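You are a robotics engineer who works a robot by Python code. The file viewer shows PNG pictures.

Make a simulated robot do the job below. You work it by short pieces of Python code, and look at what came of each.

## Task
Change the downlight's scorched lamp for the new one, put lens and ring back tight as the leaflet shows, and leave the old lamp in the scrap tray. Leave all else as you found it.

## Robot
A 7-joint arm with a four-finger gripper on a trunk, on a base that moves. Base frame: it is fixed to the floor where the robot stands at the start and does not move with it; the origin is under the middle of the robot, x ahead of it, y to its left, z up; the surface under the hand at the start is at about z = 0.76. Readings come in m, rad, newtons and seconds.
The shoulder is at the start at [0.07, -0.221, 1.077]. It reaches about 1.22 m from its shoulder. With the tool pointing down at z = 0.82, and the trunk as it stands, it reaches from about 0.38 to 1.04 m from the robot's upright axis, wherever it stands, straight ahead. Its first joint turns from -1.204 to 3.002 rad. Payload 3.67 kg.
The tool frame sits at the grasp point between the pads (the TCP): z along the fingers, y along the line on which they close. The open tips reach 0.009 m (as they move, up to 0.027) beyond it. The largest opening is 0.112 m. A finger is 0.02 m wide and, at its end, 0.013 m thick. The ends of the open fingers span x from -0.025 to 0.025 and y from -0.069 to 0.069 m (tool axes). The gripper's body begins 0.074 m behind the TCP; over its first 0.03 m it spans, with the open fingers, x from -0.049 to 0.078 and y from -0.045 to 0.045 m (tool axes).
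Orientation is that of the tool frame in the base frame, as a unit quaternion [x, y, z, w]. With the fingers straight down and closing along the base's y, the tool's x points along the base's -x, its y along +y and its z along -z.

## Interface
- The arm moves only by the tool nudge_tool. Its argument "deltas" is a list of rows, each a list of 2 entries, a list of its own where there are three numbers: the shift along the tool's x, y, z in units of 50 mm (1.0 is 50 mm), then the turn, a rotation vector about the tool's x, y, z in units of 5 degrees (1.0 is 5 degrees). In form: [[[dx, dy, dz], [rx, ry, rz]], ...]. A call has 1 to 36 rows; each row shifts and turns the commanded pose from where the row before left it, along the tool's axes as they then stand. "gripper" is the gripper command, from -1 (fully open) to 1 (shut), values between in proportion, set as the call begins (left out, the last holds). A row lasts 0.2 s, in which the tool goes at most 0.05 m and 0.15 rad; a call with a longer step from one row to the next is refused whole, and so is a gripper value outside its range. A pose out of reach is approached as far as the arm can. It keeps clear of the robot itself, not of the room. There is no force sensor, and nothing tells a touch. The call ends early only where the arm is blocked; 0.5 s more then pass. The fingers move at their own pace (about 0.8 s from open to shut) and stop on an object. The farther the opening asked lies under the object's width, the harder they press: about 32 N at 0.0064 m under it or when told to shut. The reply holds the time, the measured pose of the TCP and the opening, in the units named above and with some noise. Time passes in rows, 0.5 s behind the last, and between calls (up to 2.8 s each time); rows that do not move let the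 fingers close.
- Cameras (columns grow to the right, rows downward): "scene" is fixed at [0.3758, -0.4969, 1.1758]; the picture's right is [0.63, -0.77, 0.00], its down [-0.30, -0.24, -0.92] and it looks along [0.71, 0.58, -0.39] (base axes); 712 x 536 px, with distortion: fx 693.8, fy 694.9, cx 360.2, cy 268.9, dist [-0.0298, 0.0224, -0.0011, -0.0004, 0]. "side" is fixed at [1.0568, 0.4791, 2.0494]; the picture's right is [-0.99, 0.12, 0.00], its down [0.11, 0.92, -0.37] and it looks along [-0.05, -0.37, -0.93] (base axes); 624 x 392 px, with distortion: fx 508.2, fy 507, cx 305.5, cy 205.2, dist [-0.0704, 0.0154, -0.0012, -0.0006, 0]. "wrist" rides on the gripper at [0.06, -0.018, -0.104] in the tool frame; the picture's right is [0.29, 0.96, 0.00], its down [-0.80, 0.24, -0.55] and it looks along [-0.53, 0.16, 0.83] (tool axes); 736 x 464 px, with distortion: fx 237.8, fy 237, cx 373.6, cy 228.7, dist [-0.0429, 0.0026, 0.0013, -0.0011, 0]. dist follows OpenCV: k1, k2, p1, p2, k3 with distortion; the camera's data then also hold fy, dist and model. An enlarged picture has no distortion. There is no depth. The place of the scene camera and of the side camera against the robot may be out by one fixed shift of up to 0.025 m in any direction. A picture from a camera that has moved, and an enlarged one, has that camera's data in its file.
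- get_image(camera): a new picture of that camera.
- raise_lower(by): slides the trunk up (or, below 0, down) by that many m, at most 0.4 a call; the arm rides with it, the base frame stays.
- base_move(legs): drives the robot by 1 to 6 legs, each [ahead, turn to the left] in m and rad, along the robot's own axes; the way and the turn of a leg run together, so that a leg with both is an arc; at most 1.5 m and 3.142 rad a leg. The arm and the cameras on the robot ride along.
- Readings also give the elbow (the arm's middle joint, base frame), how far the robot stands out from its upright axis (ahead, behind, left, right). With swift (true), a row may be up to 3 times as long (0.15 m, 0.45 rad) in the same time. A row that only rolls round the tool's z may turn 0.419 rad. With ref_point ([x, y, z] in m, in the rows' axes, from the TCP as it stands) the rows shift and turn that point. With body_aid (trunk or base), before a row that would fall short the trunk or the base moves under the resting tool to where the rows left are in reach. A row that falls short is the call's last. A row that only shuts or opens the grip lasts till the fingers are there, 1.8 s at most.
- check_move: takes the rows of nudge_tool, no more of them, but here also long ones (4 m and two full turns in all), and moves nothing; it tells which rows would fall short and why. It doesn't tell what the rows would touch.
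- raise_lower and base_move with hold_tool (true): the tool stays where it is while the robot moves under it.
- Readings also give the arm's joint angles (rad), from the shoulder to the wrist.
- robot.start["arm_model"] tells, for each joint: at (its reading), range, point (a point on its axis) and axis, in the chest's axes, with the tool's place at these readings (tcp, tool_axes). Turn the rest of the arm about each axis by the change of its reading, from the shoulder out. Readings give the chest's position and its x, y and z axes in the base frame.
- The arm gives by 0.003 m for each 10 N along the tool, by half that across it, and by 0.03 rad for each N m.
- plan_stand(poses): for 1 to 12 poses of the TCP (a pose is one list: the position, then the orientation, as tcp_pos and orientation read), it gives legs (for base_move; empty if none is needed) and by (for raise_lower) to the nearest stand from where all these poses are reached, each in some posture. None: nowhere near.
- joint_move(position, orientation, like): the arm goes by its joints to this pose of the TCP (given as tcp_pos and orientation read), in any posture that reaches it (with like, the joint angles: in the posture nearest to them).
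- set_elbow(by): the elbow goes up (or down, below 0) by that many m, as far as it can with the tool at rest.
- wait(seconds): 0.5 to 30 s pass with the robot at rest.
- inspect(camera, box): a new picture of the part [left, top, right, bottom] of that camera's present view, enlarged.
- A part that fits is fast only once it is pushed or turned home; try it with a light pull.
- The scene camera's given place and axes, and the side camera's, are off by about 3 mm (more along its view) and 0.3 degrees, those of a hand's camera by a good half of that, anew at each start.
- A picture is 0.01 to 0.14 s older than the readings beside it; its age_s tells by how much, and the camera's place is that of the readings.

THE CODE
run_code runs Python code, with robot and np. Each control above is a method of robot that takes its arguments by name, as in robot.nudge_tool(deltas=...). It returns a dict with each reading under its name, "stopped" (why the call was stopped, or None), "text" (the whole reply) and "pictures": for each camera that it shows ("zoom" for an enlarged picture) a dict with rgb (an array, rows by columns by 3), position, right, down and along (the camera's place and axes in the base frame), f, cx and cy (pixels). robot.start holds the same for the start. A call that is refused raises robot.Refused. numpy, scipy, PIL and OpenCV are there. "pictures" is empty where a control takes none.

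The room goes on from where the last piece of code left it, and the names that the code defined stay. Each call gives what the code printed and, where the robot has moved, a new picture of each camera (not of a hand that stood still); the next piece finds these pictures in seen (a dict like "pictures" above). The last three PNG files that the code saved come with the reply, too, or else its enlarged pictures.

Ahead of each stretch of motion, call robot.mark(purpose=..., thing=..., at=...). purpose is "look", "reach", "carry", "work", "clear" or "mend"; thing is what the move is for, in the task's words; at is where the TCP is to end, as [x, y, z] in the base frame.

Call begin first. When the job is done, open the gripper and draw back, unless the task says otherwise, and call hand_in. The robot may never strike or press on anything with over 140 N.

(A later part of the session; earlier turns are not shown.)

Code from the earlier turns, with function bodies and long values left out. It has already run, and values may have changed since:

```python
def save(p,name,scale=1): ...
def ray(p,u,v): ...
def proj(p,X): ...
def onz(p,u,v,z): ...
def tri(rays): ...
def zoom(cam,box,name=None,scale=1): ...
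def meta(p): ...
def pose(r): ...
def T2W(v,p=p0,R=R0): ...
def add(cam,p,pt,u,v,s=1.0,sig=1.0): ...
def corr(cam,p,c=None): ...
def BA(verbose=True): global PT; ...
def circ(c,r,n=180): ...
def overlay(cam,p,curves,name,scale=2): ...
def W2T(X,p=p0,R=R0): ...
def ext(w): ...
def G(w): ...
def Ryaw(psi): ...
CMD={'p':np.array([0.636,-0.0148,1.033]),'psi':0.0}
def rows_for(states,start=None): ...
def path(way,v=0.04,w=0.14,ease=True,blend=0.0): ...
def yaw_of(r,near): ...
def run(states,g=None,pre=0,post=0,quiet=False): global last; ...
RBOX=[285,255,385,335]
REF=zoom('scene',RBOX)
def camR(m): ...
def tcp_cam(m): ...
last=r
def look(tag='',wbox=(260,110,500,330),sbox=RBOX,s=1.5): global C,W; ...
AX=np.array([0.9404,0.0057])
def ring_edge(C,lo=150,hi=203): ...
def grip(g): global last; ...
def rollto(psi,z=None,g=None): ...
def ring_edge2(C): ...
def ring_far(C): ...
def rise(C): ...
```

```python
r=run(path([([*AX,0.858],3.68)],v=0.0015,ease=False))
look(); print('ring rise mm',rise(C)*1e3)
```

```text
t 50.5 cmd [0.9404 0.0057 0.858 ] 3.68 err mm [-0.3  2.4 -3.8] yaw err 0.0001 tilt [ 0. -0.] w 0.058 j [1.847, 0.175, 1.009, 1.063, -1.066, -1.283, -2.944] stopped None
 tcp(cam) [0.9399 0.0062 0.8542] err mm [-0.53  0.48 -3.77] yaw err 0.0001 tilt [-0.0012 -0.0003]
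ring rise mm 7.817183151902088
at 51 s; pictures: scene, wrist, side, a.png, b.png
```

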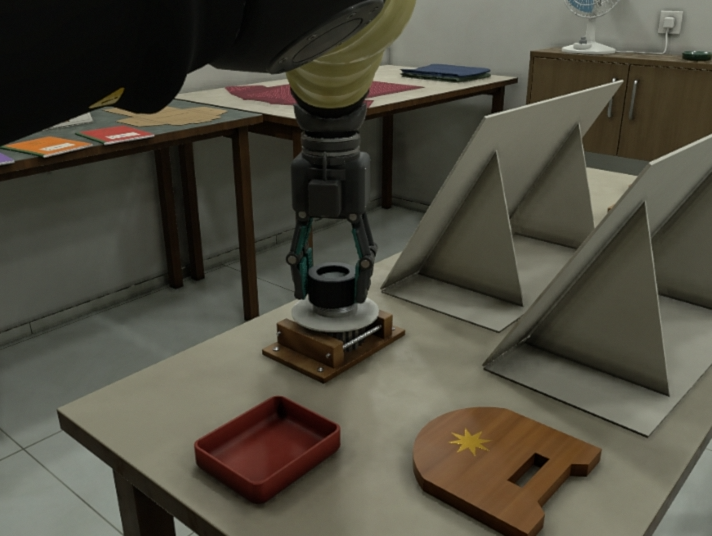

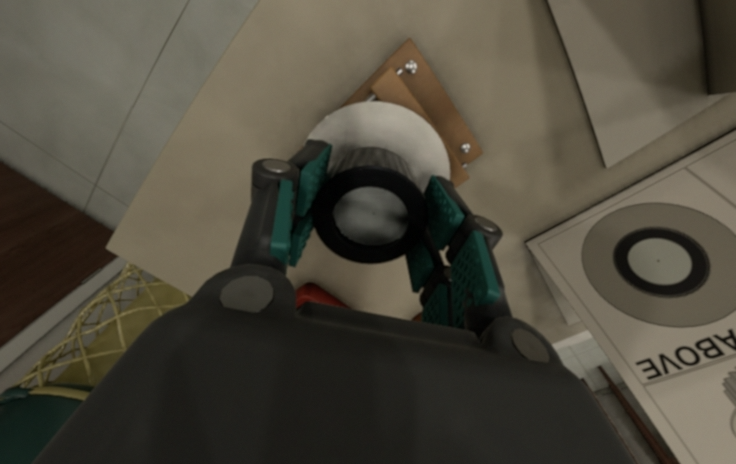

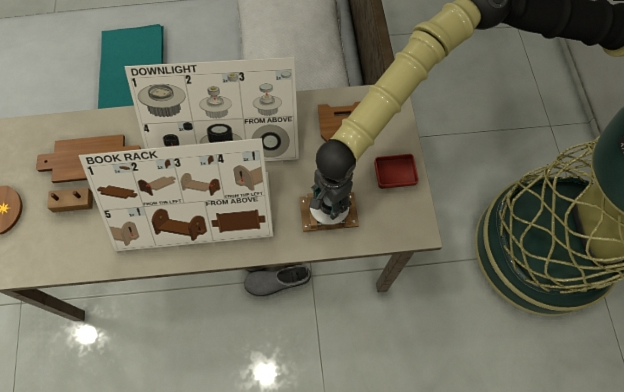

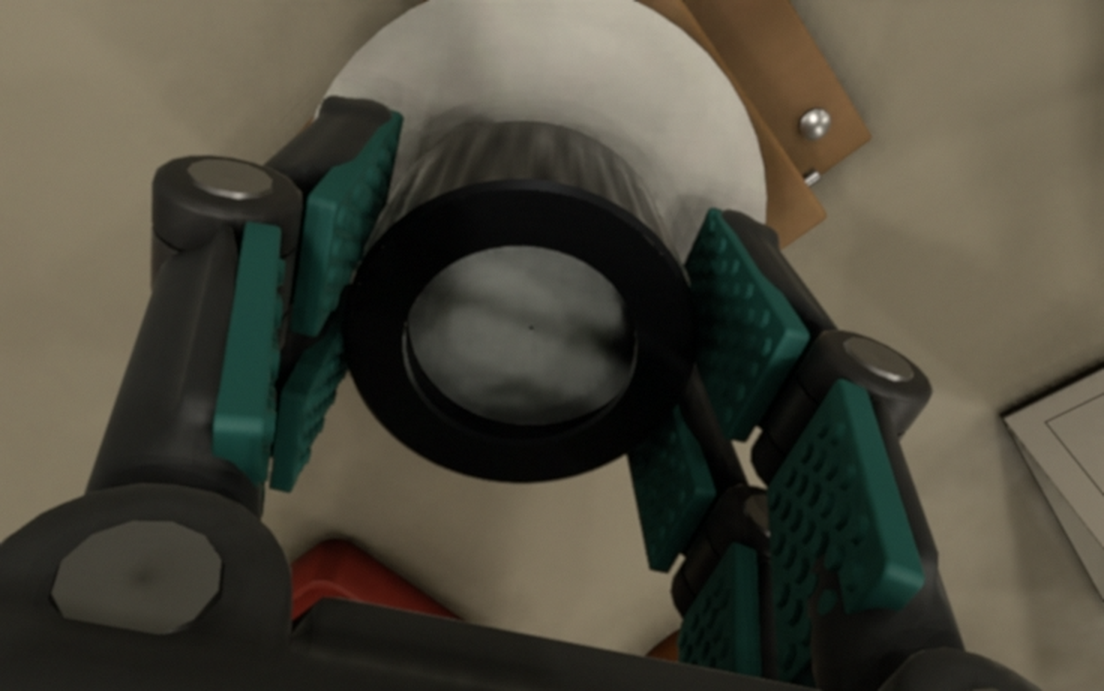

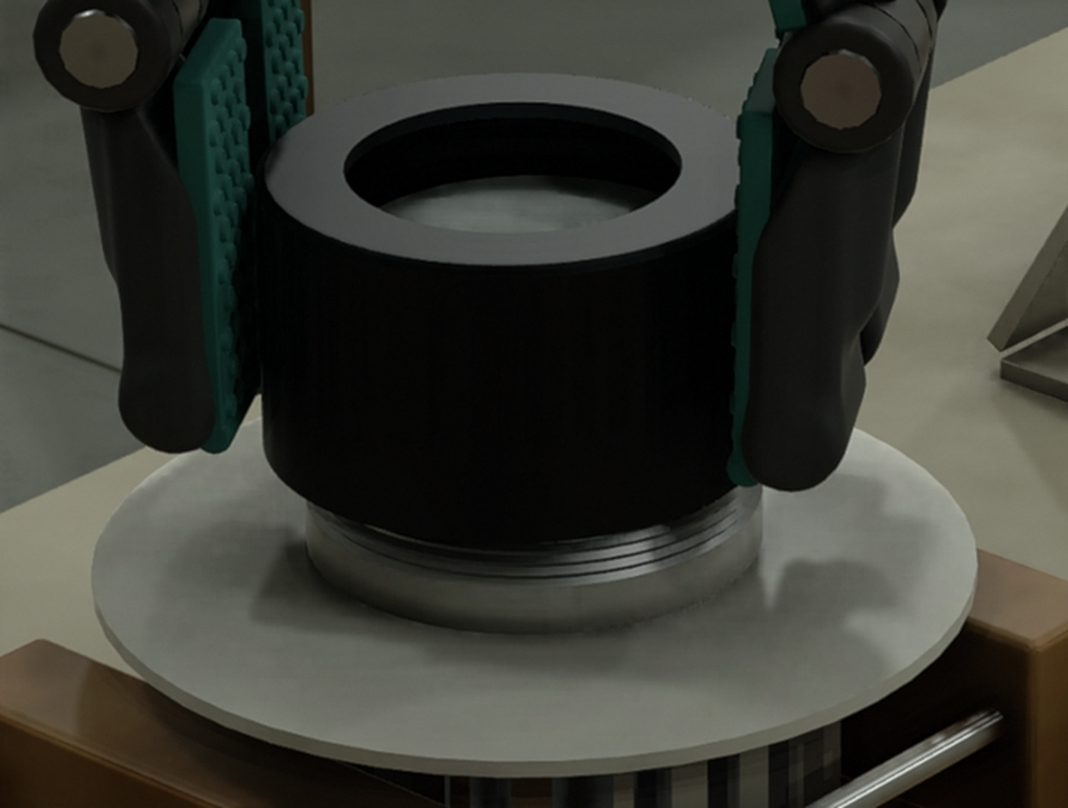

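```python
RING_XY=np.array([0.795,0.055])
robot.mark(purpose='carry',thing='ring (set aside on the table)',at=[*map(float,RING_XY),0.791])
st=path([([AX[0]+0.001,AX[1]-0.001,0.893],3.68),([AX[0]-0.005,AX[1],0.905],3.6),([0.83,0.045,0.895],2.9),([*RING_XY,0.86],2.5),([*RING_XY,0.81],2.2)],v=0.028,blend=0.012)
for s in st: print(s[0],round(s[1],2))
r=run(st)
look(sbox=(170,290,300,400),wbox=(220,60,540,330))
D1=zoom('scene',RBOX,'c.png',1.5)
```

```text
[0.9407 0.0054 0.8691] 3.68
[0.9407 0.0049 0.8903] 3.67
[0.9283 0.0083 0.9043] 3.55
[0.9084 0.0158 0.9024] 3.42
[0.8885 0.0232 0.9005] 3.29
[0.8685 0.0306 0.8987] 3.16
[0.8486 0.0381 0.8968] 3.02
[0.8296 0.045  0.8937] 2.89
[0.8176 0.0485 0.8826] 2.76
[0.806  0.0518 0.871 ] 2.63
[0.7957 0.0548 0.8584] 2.49
[0.795  0.055  0.8369] 2.36
[0.795  0.055  0.8193] 2.26
[0.795 0.055 0.81 ] 2.2
t 53.8 cmd [0.795 0.055 0.81 ] 2.2 err mm [-1.   0.3 -1.6] yaw err -0.0009 tilt [ 0.0045 -0.    ] w 0.058 j [2.049, 0.129, 0.764, 1.515, -0.929, -0.963, -1.225] stopped None
 tcp(cam) [0.7943 0.0556 0.8084] err mm [-0.69  0.6  -1.59] yaw err -0.0038 tilt [ 0.0021 -0.0001]
at 54 s; pictures: scene, wrist, side, a.png, b.png, c.png
```

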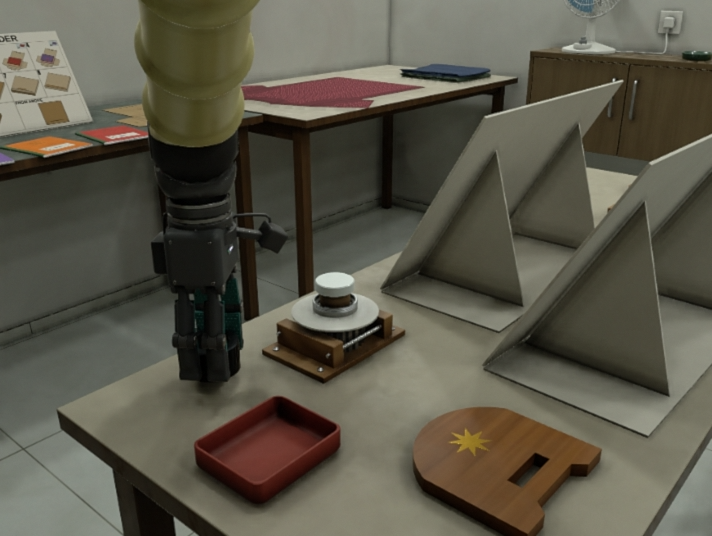

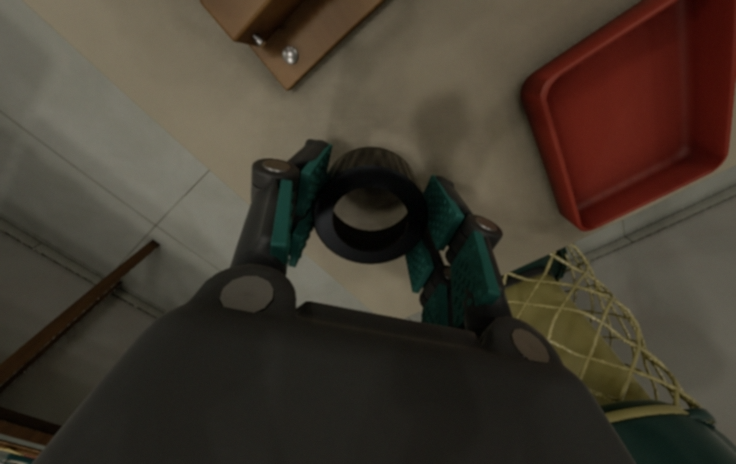

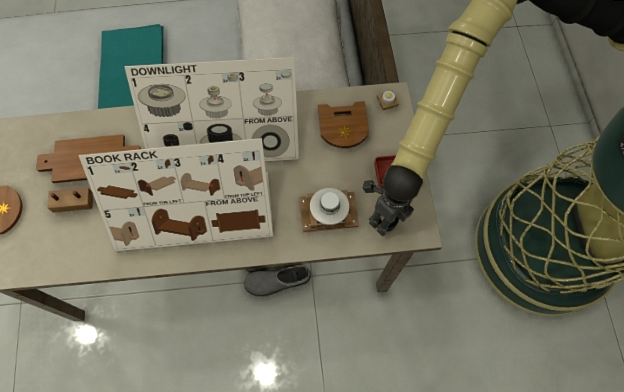

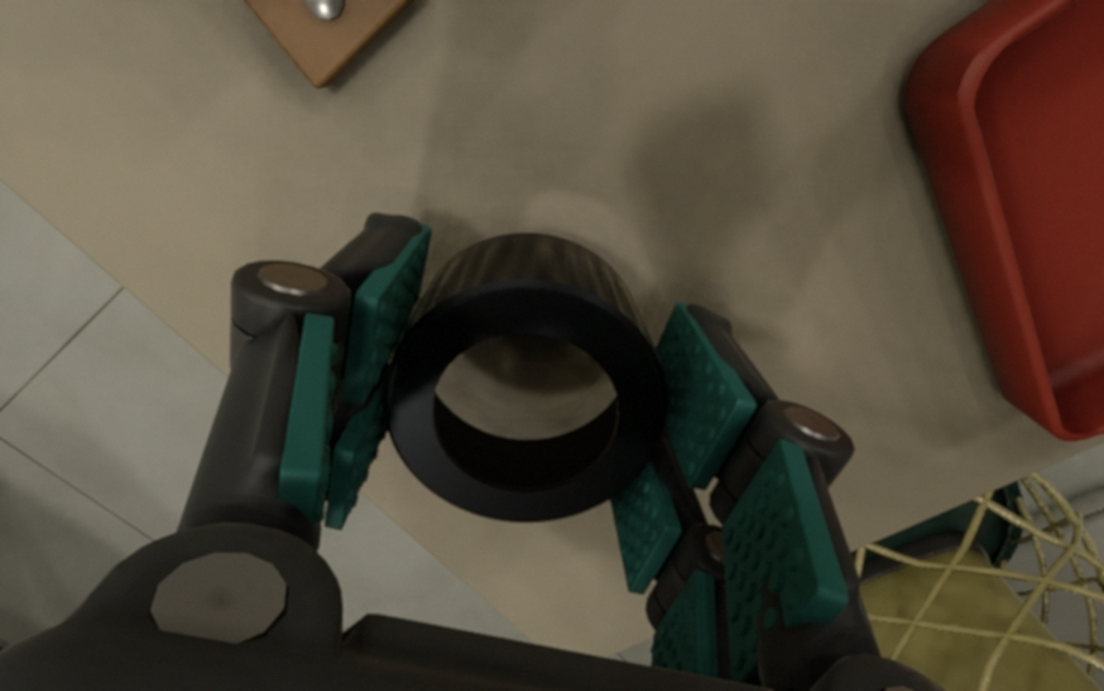

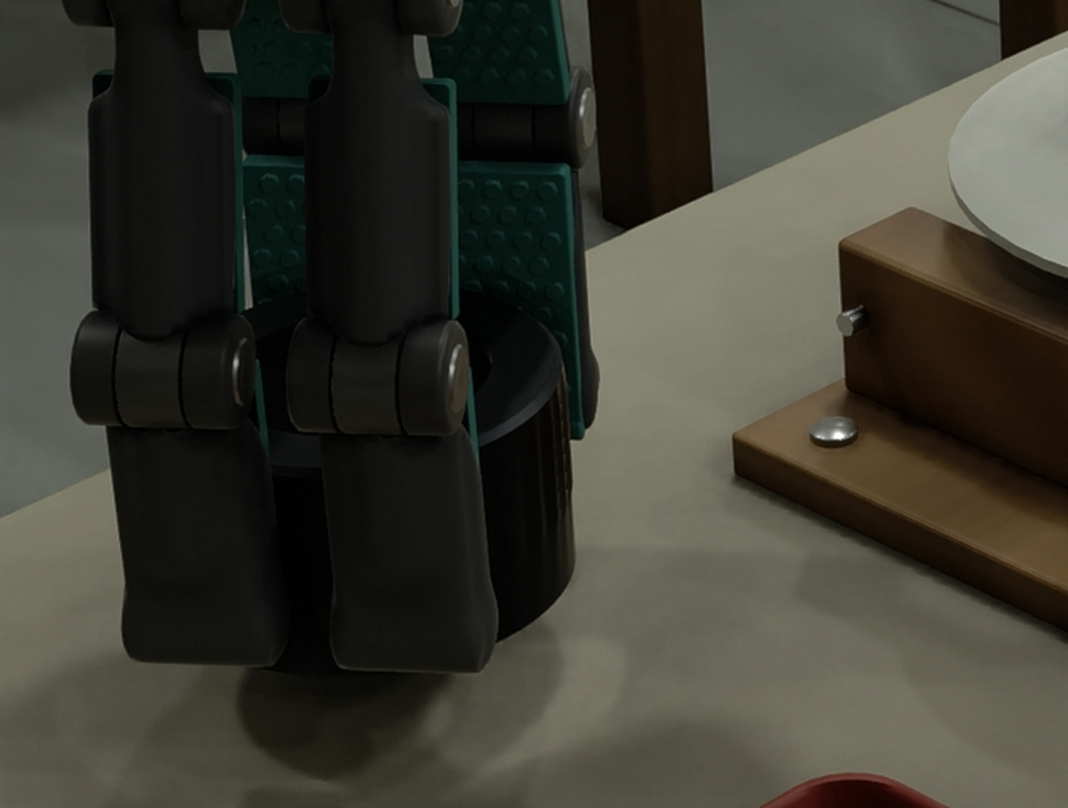

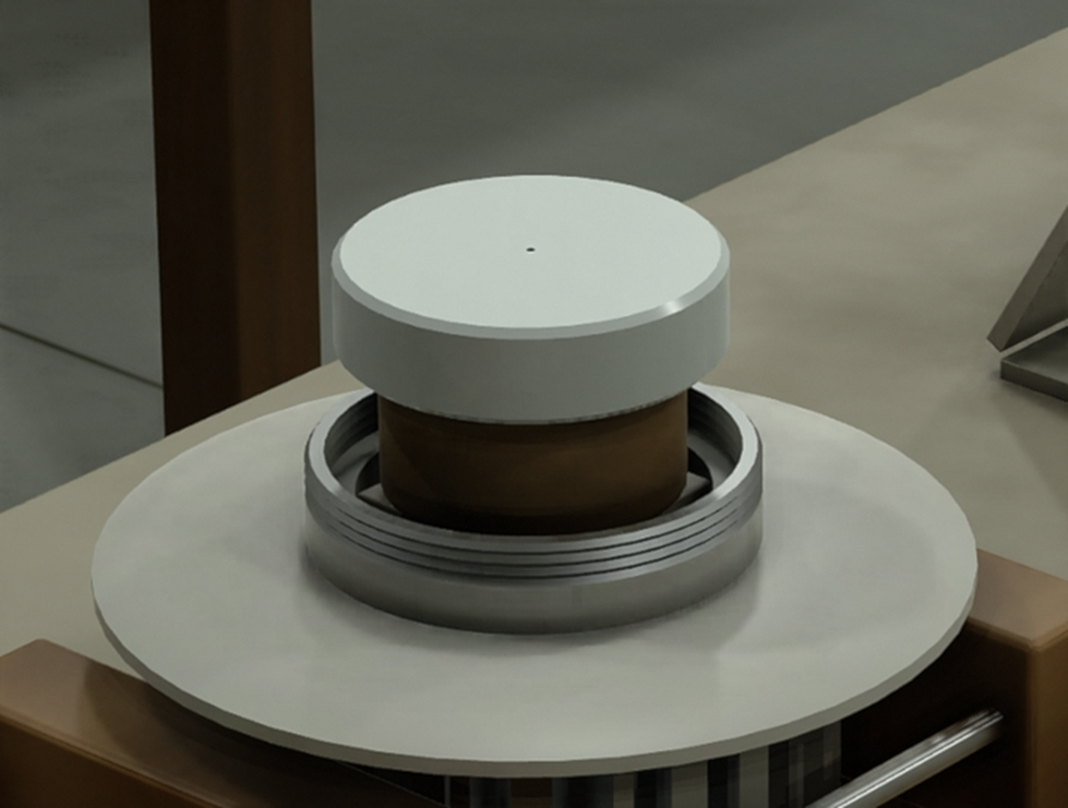

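```python
cs=corr('scene',C); cw=corr('wrist',W)
X,e=tri([ray(cs,733/1.5,436/1.5),ray(cw,318/1.5,84/1.5)]); print('base top corner',X,e)
def zat(q,xy,v):
    zs=np.linspace(0.70,0.95,2501); P=proj(q,np.c_[np.tile(xy,(len(zs),1)),zs]); i=np.argmin(abs(P[:,1]-v)); return zs[i],P[i]
print('table',zat(cs,X[:2],474/1.5))
pc,Rc=tcp_cam(W); n=cs['position'][:2]-pc[:2]; n/=np.linalg.norm(n)
print('ring bottom',zat(cs,pc[:2]+0.0295*n,674/1.5),pc)
cd=corr('scene',D1); c=PT['dot'][:2]; n=cd['position'][:2]-c; n/=np.linalg.norm(n)
dist=np.dot(PT['dot']-cd['position'],cd['along']); k=dist/cd['f']/1.5
print('mm/px',k*1e3,'lens R',(730-332)/2*k,'lamp R',(688-378)/2*k*1.008,'neck R',(763-304)/2*k*1.013)
print('lens bottom',zat(cd,c+0.0233*n,421/1.5),'lens top',zat(cd,c+0.0225*n,327/1.5))
print('neck top',zat(cd,c+0.0262*n,538/1.5),'neck foot',zat(cd,c+0.027*n,632/1.5),'lamp bottom',zat(cd,c+0.018*n,536/1.5))
```

```text
base top corner [0.8676 0.0575 0.7667] [0.0001637392417247068, 0.0001637392417248273]
table (np.float64(0.7597999999999999), array([490.9649, 315.8297]))
ring bottom (np.float64(0.7763), array([258.949 , 449.3706])) [0.7943 0.0556 0.8084]
mm/px 0.11485148130914083 lens R 0.022855444780519027 lamp R 0.017944395439740166 neck R 0.02670107435493364
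lens bottom (np.float64(0.8351999999999999), array([355.7181, 280.5101])) lens top (np.float64(0.8463999999999999), array([354.6311, 217.9428]))
neck top (np.float64(0.822), array([357.0744, 358.5739])) neck foot (np.float64(0.8106), array([358.1606, 421.0918])) lamp bottom (np.float64(0.8182999999999999), array([357.0489, 357.1048]))
at 54 s; pictures: none, as the robot has not moved
```

```python
for sx in (1,-1):
    t=T2W(np.array([sx*0.015,0.029+0.007,0.0]),pc,Rc); t2=T2W(np.array([sx*0.015,-0.029-0.007,0.0]),pc,Rc)
    print(zat(cs,t[:2],667/1.5),zat(cs,t2[:2],667/1.5),'pred tip z',pc[2]-ext(0.058))
r=run(path([([*RING_XY,0.7925],2.2)],v=0.008))
RING_SET=dict(p=CMD['p'].copy(),psi=2.2,meas=np.array(last['tcp_pos']))
robot.mark(purpose='clear',thing='ring',at=[*map(float,RING_XY),0.84])
grip(G(0.074))
robot.mark(purpose='reach',thing='lens',at=[*map(float,AX),0.863])
st=path([([*RING_XY,0.835],2.1),([0.83,0.045,0.885],1.6),([0.91,0.016,0.897],0.9),([*AX,0.89],0.65),([*AX,0.882],0.65)],v=0.03,blend=0.01)
r=run(st)
look(sbox=RBOX)
```

```text
(np.float64(0.7826), array([276.1437, 444.5011])) (np.float64(0.7379), array([366.6981, 444.7278])) pred tip z 0.7834174419764183
(np.float64(0.7815), array([138.1348, 444.5741])) (np.float64(0.7367999999999999), array([242.7213, 444.7927])) pred tip z 0.7834174419764183
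t 54.9 cmd [0.795  0.055  0.7925] 2.2 err mm [-1.8  0.3 -0.2] yaw err 0.0009 tilt [-0.  0.] w 0.058 j [2.033, 0.122, 0.752, 1.513, -0.937, -0.941, -1.222] stopped None
grip -0.321 t 55.6 w 0.0739 err [-0.6  0.  -3.6] None
t 58.8 cmd [0.9404 0.0057 0.882 ] 0.65 err mm [ 0.1  1.5 -2.6] yaw err -0.0008 tilt [0.0032 0.0032] w 0.0739 j [2.049, 0.0, 0.55, 1.061, -0.543, -1.119, -0.119] stopped None
 tcp(cam) [0.9414 0.0049 0.8793] err mm [ 0.97 -0.78 -2.68] yaw err -0.0 tilt [-0.0001  0.0037]
at 59 s; pictures: scene, wrist, side, a.png, b.png
```

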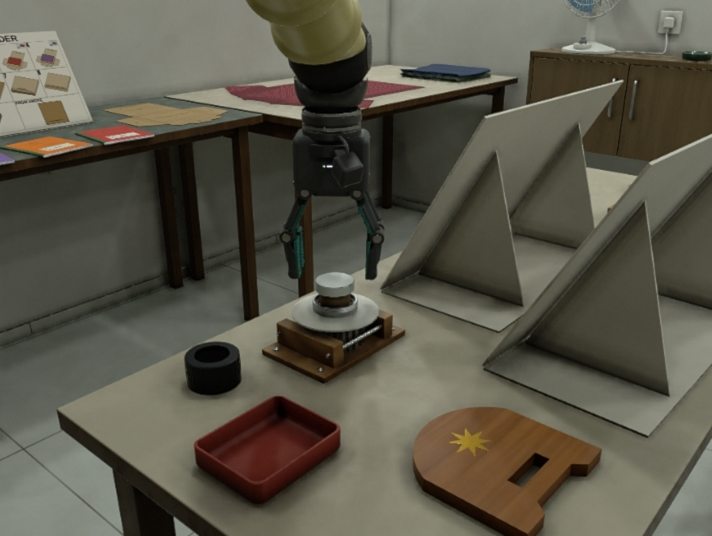

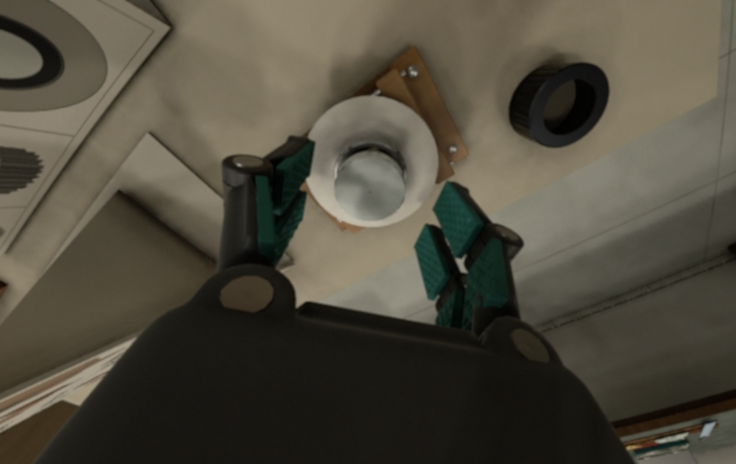

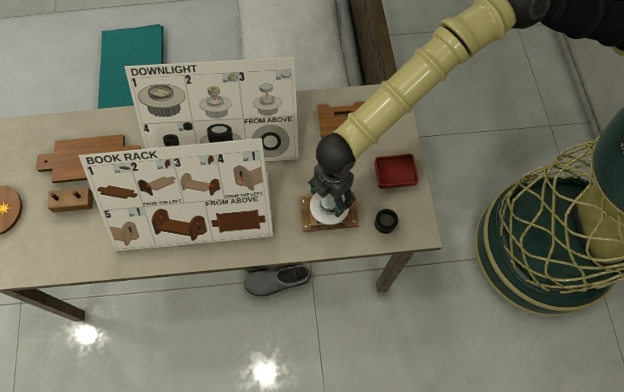

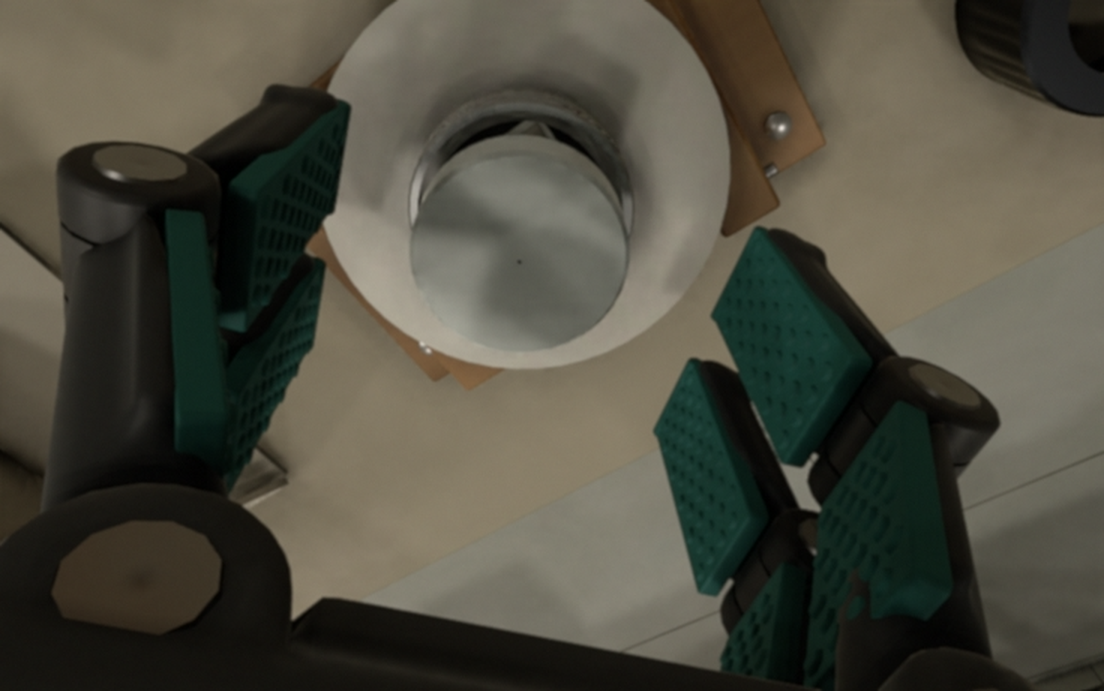

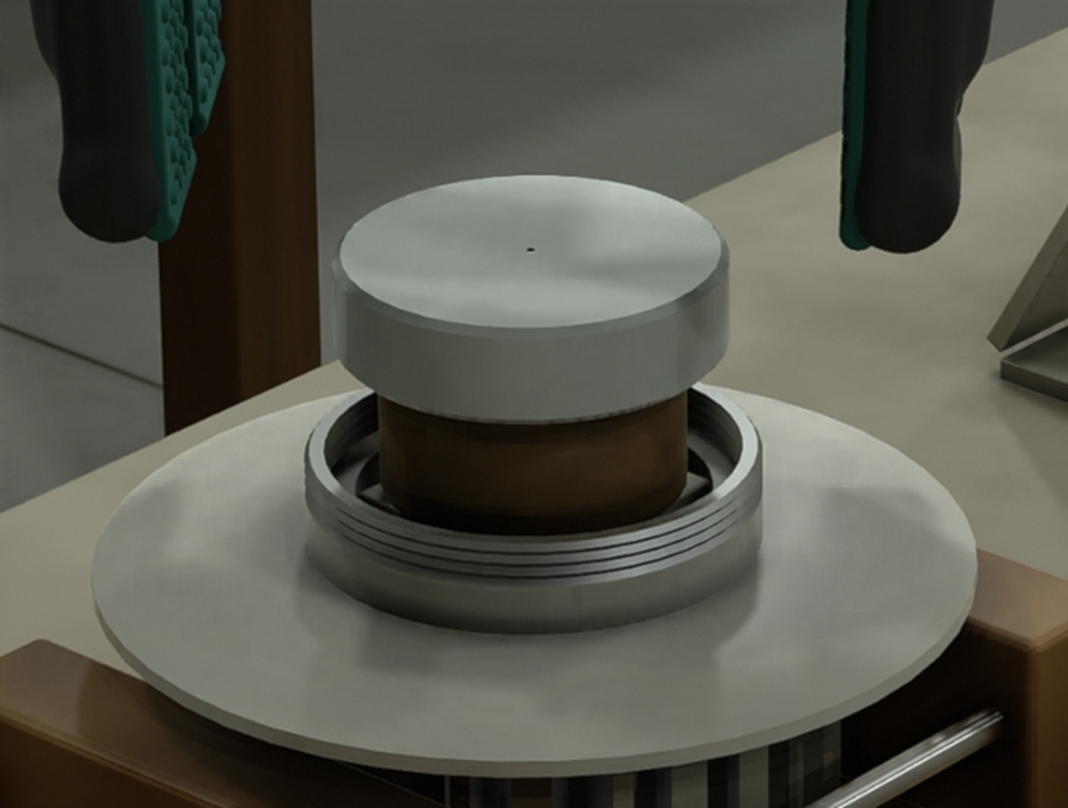

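```python
def toolcam(W):
    q=corr('wrist',W); pc,Rc=tcp_cam(W); Ri=Rc.inv()
    t=dict(q); t['position']=Ri.apply(q['position']-pc)
    for k in('right','down','along'): t[k]=Ri.apply(q[k])
    return t
tw=toolcam(W); print(meta(tw))
for uv,z in [((520.5,340),0.8479),((520.5,337),0.8487),((521.5,335),0.8494),((519.5,262),0.8793)]:
    print(onz(tw,uv[0]/1.5,uv[1]/1.5,z-0.8461)*1e3)
# fingers' mid-line in the scene picture
cd=corr('scene',C); pc,Rc=tcp_cam(W)
print('pred tips',proj(cd,T2W(np.array([[0.025,-0.037,ext(0.074)],[0.025,0.037,ext(0.074)]]),pc,Rc))*1.5)
def find_dot(p,uv,s=1.5,r=7):
    g=np.asarray(p['rgb'],float).mean(2); u,v=int(round(uv[0]/s)),int(round(uv[1]/s))
    a=g[v-r:v+r+1,u-r:u+r+1]; w=np.clip(np.median(a)-a-0.25*(np.median(a)-a.min()),0,None); yy,xx=np.mgrid[v-r:v+r+1,u-r:u+r+1]
    return np.array([(w*xx).sum(),(w*yy).sum()])/w.sum()
print(find_dot(W,(519.5,262))*1.5,find_dot(C,(530,250))*1.5, proj(cd,PT['dot'])*1.5)
```

```text
{'position': array([ 0.0607, -0.0184, -0.1039]), 'right': array([ 0.2892,  0.9573, -0.0009]), 'down': array([-0.7981,  0.2406, -0.5523]), 'along': array([-0.5285,  0.1605,  0.8336]), 'f': 484.8, 'cx': 353.7, 'cy': 249.4, 'age_s': 0.034}
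[-0.1802 -1.6816  1.8   ]
[-0.0721 -1.7222  2.6   ]
[-0.0422 -1.5608  3.3   ]
[-0.4627 -2.1599 33.2   ]
pred tips [[861.0671 249.3076]
 [196.054  242.5601]]
[518.7331 261.4875] [529.866  249.1825] [[530.5932 249.0199]]
at 59 s; pictures: none, as the robot has not moved
```

```python
CMD['p']=CMD['p']+[-0.0006,0.0002,-0.0027]
r=run(path([([*AX,0.863],0.65)],v=0.008),g=G(0.06))
grip(G(0.040))
look(sbox=RBOX); W_lens0,C_lens0=W,C; LENS_GRIP=CMD['p'].copy()
```

```text
t 59.8 cmd [0.9404 0.0057 0.863 ] 0.65 err mm [ 1.3  0.7 -0.9] yaw err 0.0011 tilt [0.0031 0.0032] w 0.0601 j [2.03, -0.003, 0.541, 1.059, -0.545, -1.101, -0.119] stopped None
grip 0.286 t 60.6 w 0.0447 err [ 1.6  1.2 -0.2] None
 tcp(cam) [0.9426 0.0048 0.8638] err mm [ 2.18 -0.93  0.78] yaw err -0.0011 tilt [-0.0017  0.0037]
at 61 s; pictures: scene, wrist, side, a.png, b.png
```

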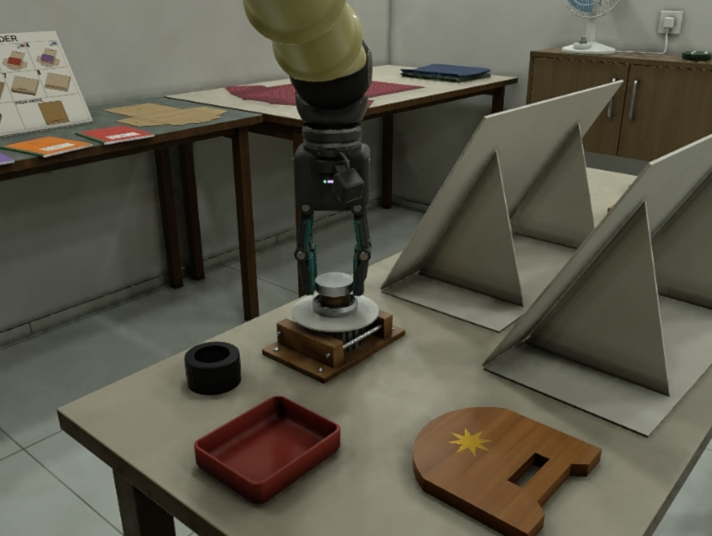

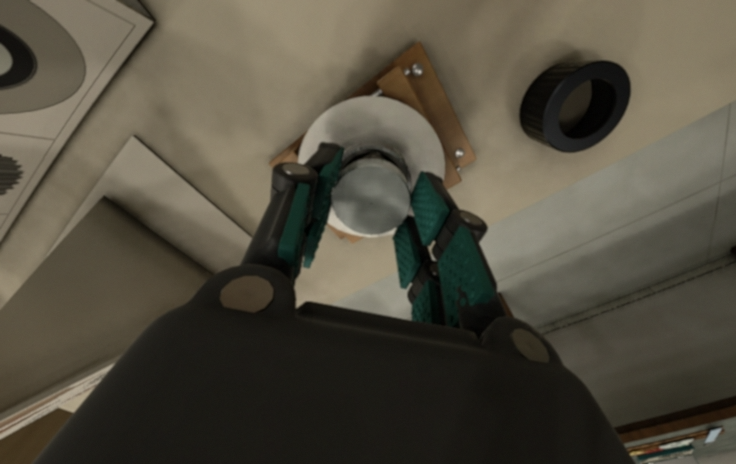

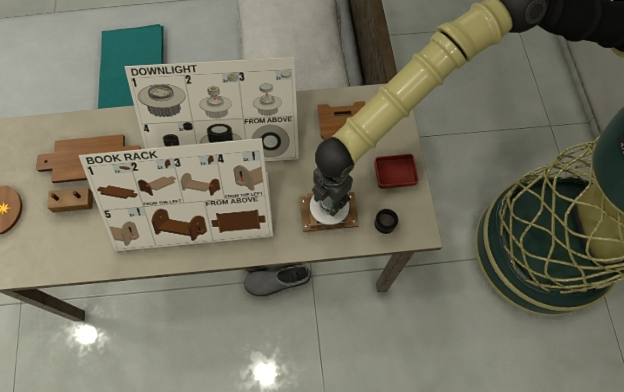

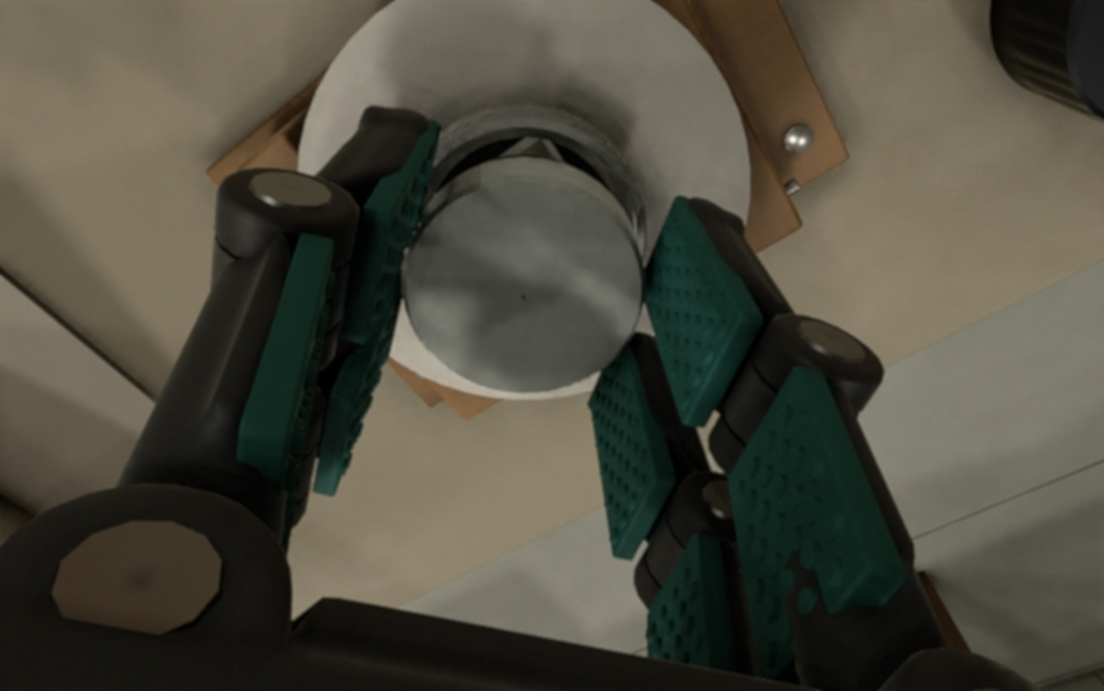

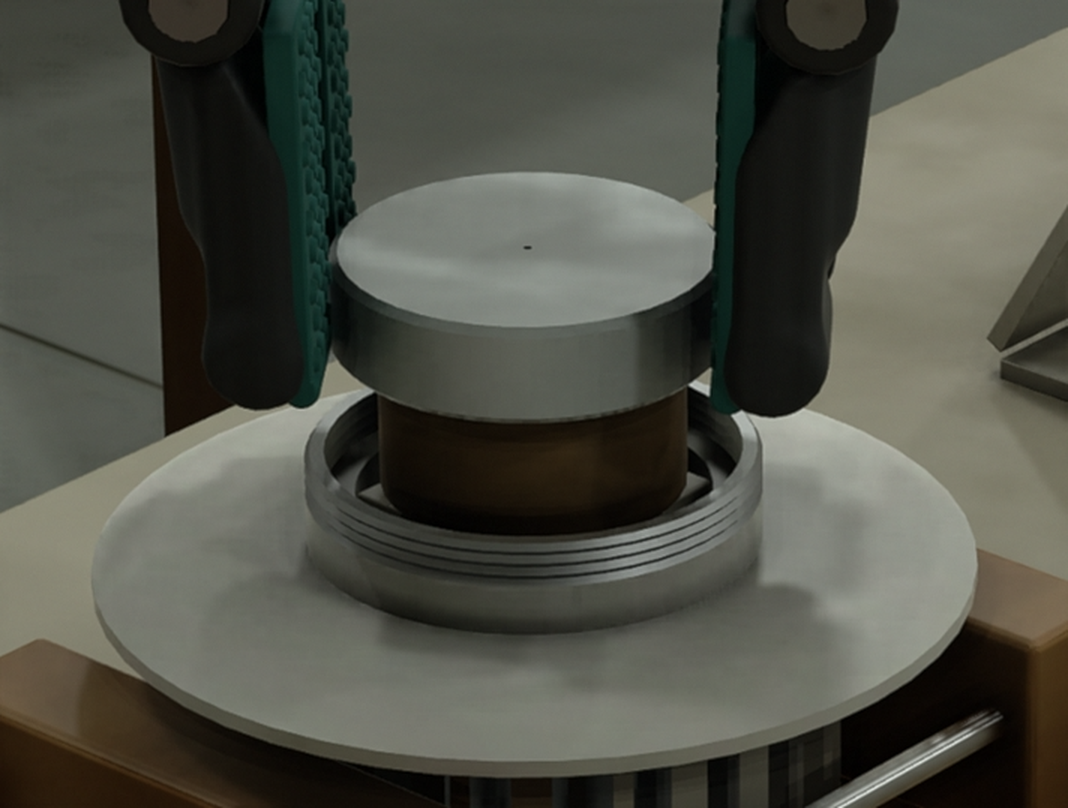

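```python
LENS_XY=np.array([0.885,-0.108])
robot.mark(purpose='carry',thing='lens (set aside on the table)',at=[*map(float,LENS_XY),0.788])
r=run(path([([*AX,0.880],0.65)],v=0.006))
look(sbox=RBOX)
```

```text
t 61.9 cmd [0.9404 0.0057 0.88  ] 0.65 err mm [-0.2 -0.1  0.7] yaw err 0.0011 tilt [0.0057 0.0019] w 0.0447 j [2.049, -0.002, 0.545, 1.058, -0.538, -1.119, -0.122] stopped None
 tcp(cam) [0.9414 0.0052 0.8785] err mm [ 0.96 -0.46 -1.46] yaw err -0.0003 tilt [0.001  0.0043]
at 62 s; pictures: scene, wrist, side, a.png, b.png
```

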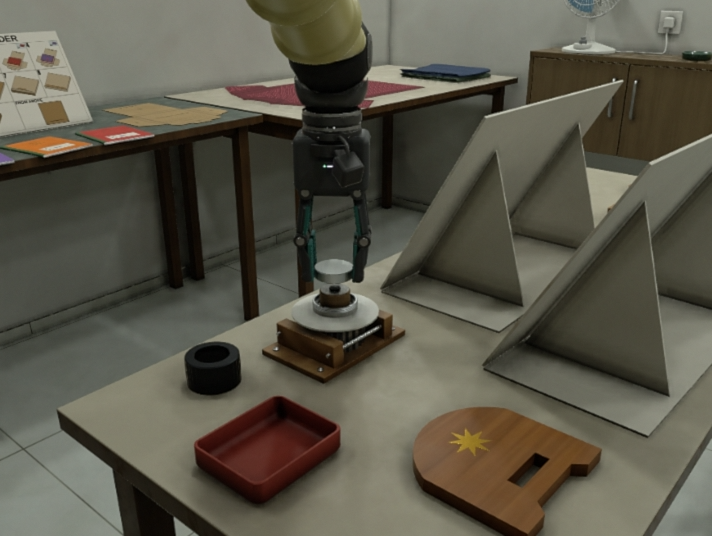

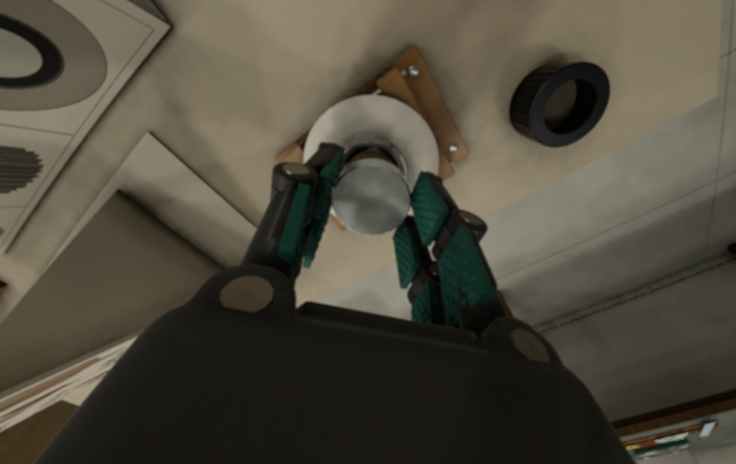

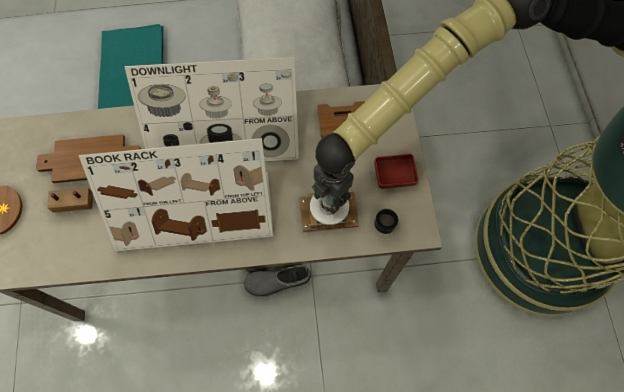

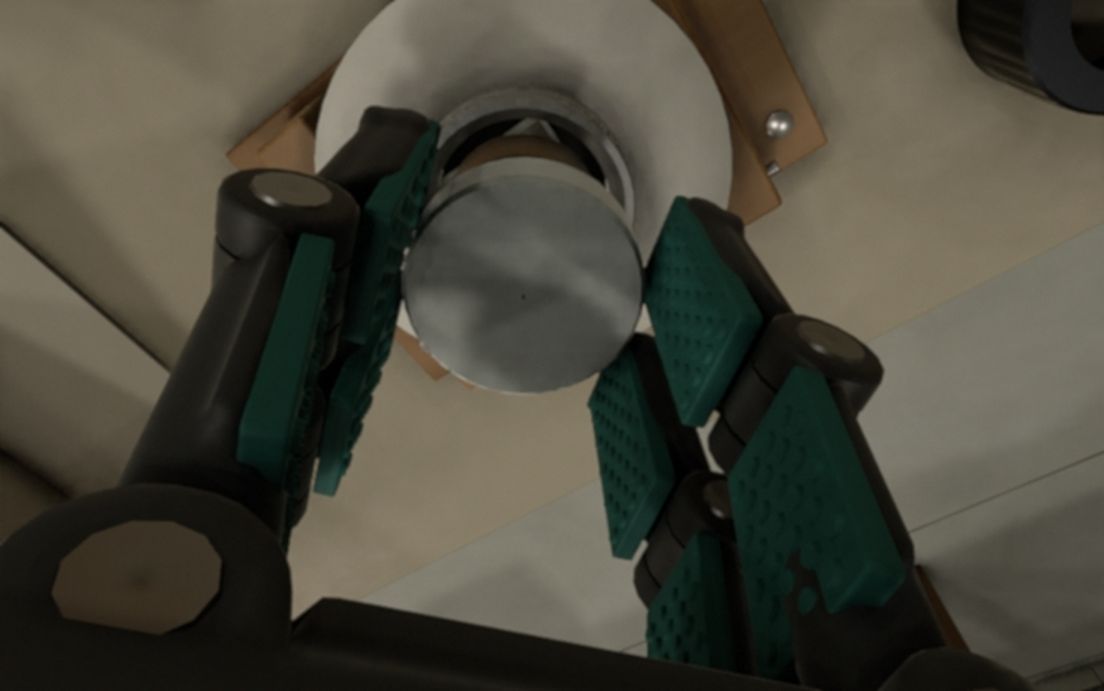

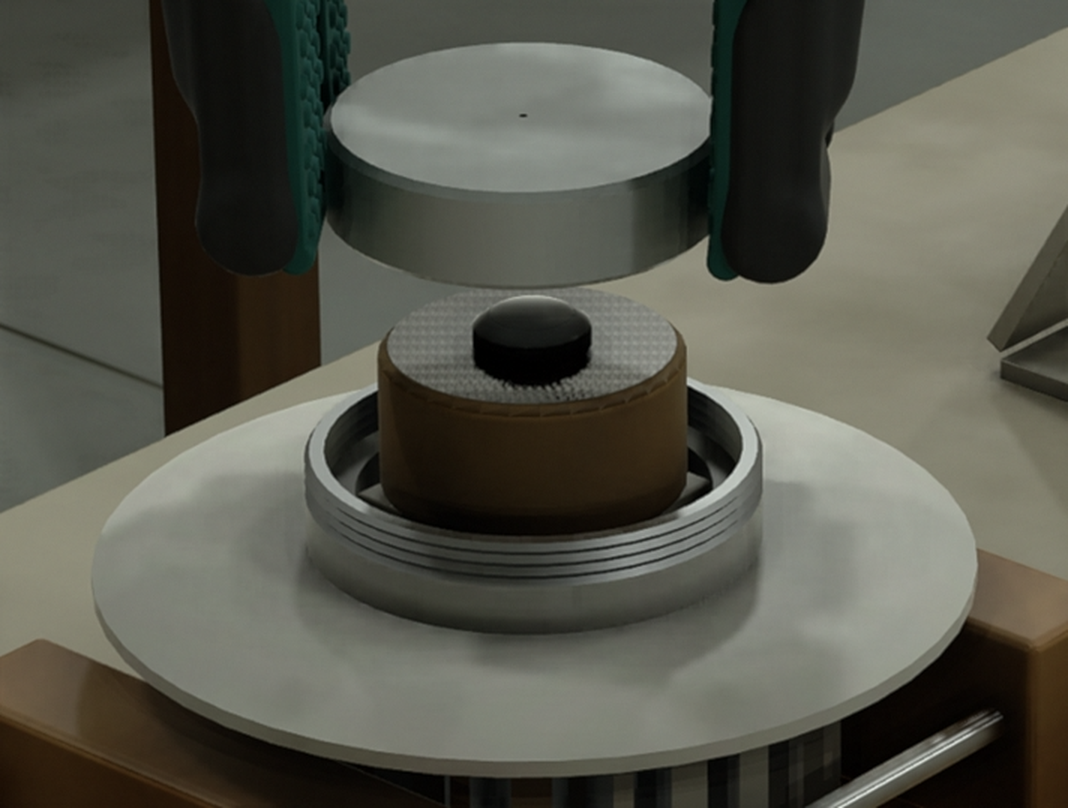

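```python
C_oldlamp=C
st=path([([0.925,-0.03,0.884],0.78),([0.892,-0.095,0.872],1.03),([*LENS_XY,0.84],1.1),([*LENS_XY,0.797],1.1)],v=0.025,blend=0.012)
st+= [(np.array([*LENS_XY,z]),1.1) for z in (0.7925,0.7895,0.7878)]
r=run(st)
look(sbox=(340,335,440,415))
```

```text
t 64.8 cmd [ 0.885  -0.108   0.7878] 1.1 err mm [0.8 0.2 0.2] yaw err 0.0028 tilt [0.0007 0.0028] w 0.0447 j [2.047, 0.201, 0.531, 1.353, -0.731, -0.922, -0.513] stopped None
 tcp(cam) [ 0.8877 -0.1074  0.7903] err mm [2.74 0.57 2.47] yaw err 0.0006 tilt [-0.0022  0.0026]
at 65 s; pictures: scene, wrist, side, a.png, b.png
```

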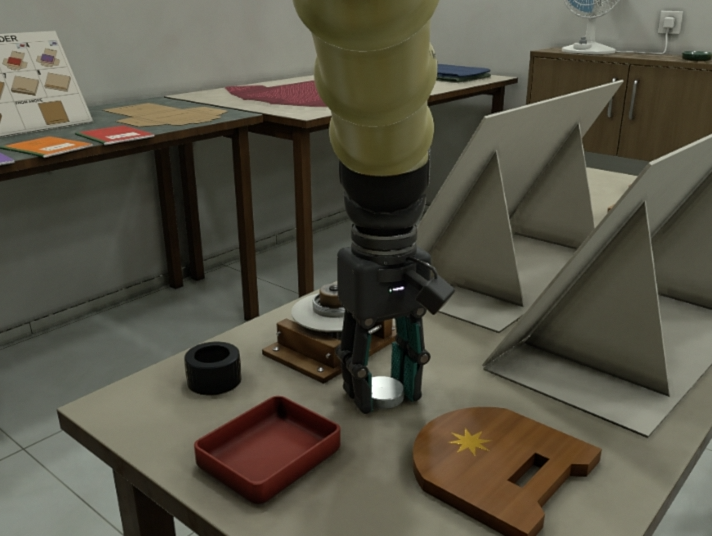

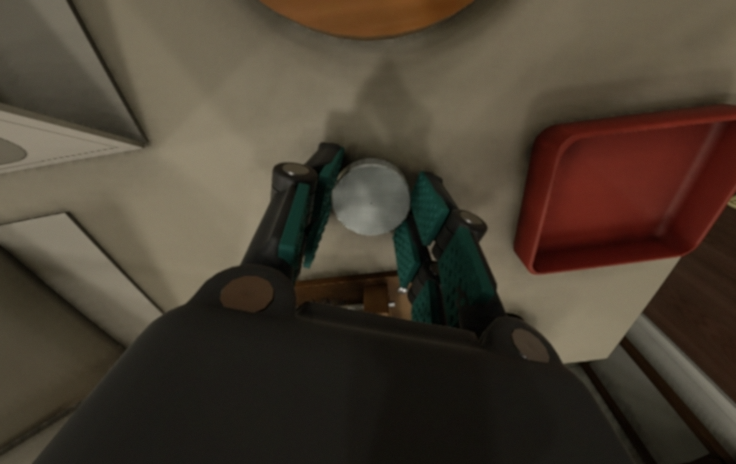

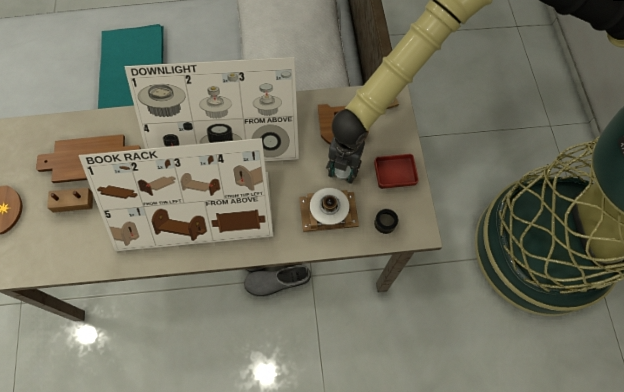

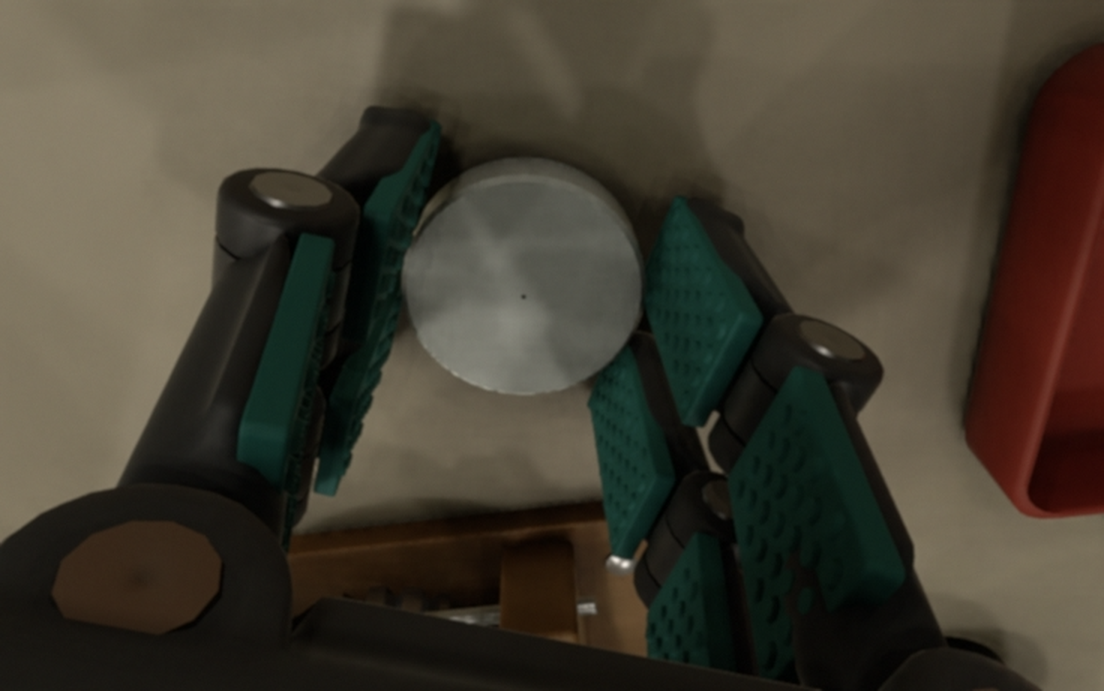

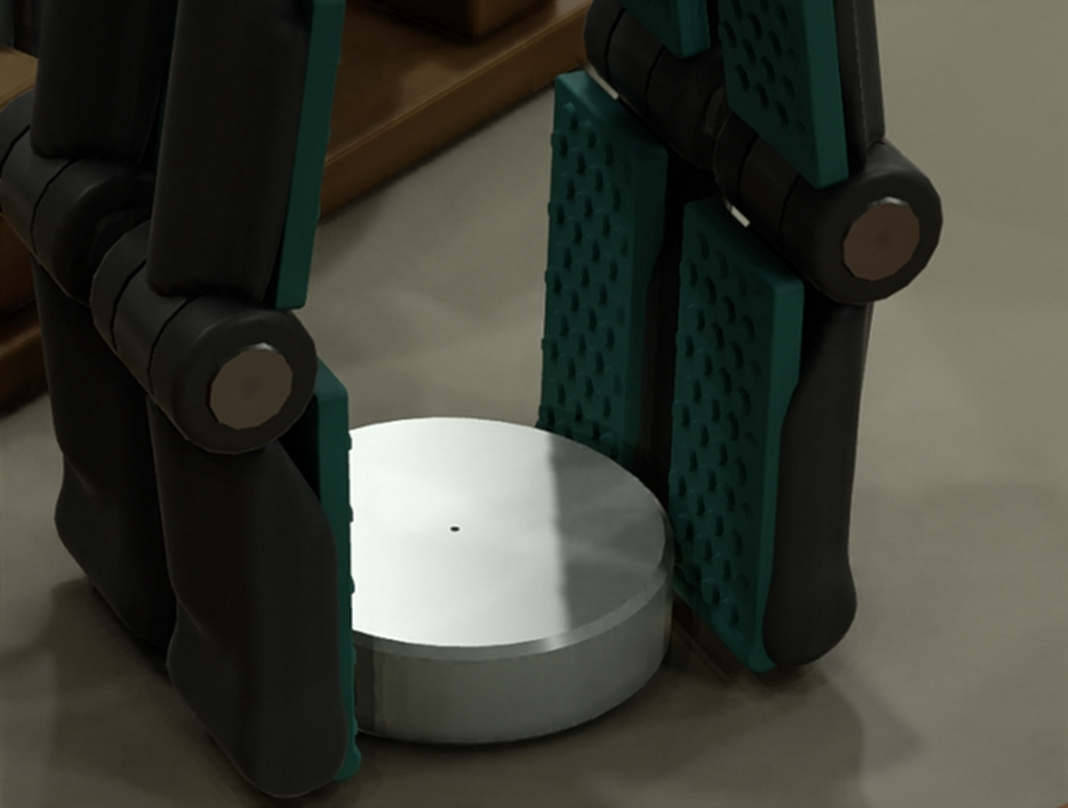

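```python
dW=find_dot(W,(523.5,296.5)); dC=find_dot(C,(455,528)); print(dW*1.5,dC*1.5)
X,e=tri([ray(corr('wrist',W),*dW),ray(corr('scene',C),*dC)]); print(X,e)
X2,e=tri([ray(corr('scene',C),*dC),(np.r_[tcp_cam(W)[0][:2],1.0],np.array([0,0,-1.]))]); print(X2,e)
if X[2]<0.7735:
    LENS_SET=dict(p=CMD['p'].copy(),psi=CMD['psi'],meas=np.array(last['tcp_pos']),cam=tcp_cam(W)[0],dC=dC)
    robot.mark(purpose='clear',thing='lens',at=[*map(float,LENS_XY),0.83])
    grip(G(0.06))
    robot.mark(purpose='reach',thing='scorched lamp',at=[*map(float,AX),0.852])
    st=path([([*LENS_XY,0.84],1.1),([0.895,-0.088,0.878],1.0),([0.932,-0.012,0.886],0.7),([*AX,0.88],0.65),([*AX,0.872],0.65)],v=0.028,blend=0.008)
    r=run(st)
    look(sbox=RBOX)
```

```text
[524.07   295.2659] [454.2    528.6277]
[ 0.8889 -0.1054  0.7689] [0.000948414339944472, 0.0009484143399443695]
[ 0.8872 -0.1067  0.7708] [0.0008777923459312662, 0.0008777923459311242]
grip -0.071 t 65.5 w 0.0594 err [1.2 1.2 0.3] None
t 67.6 cmd [0.9404 0.0057 0.872 ] 0.65 err mm [ 0.1 -0.1 -0.6] yaw err 0.0074 tilt [ 0.0006 -0.0019] w 0.0594 j [2.044, -0.007, 0.534, 1.061, -0.525, -1.105, -0.134] stopped None
 tcp(cam) [0.941  0.0058 0.8712] err mm [ 0.55  0.1  -0.79] yaw err 0.0059 tilt [ 0.0019 -0.0017]
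at 68 s; pictures: scene, wrist, side, a.png, b.png
```

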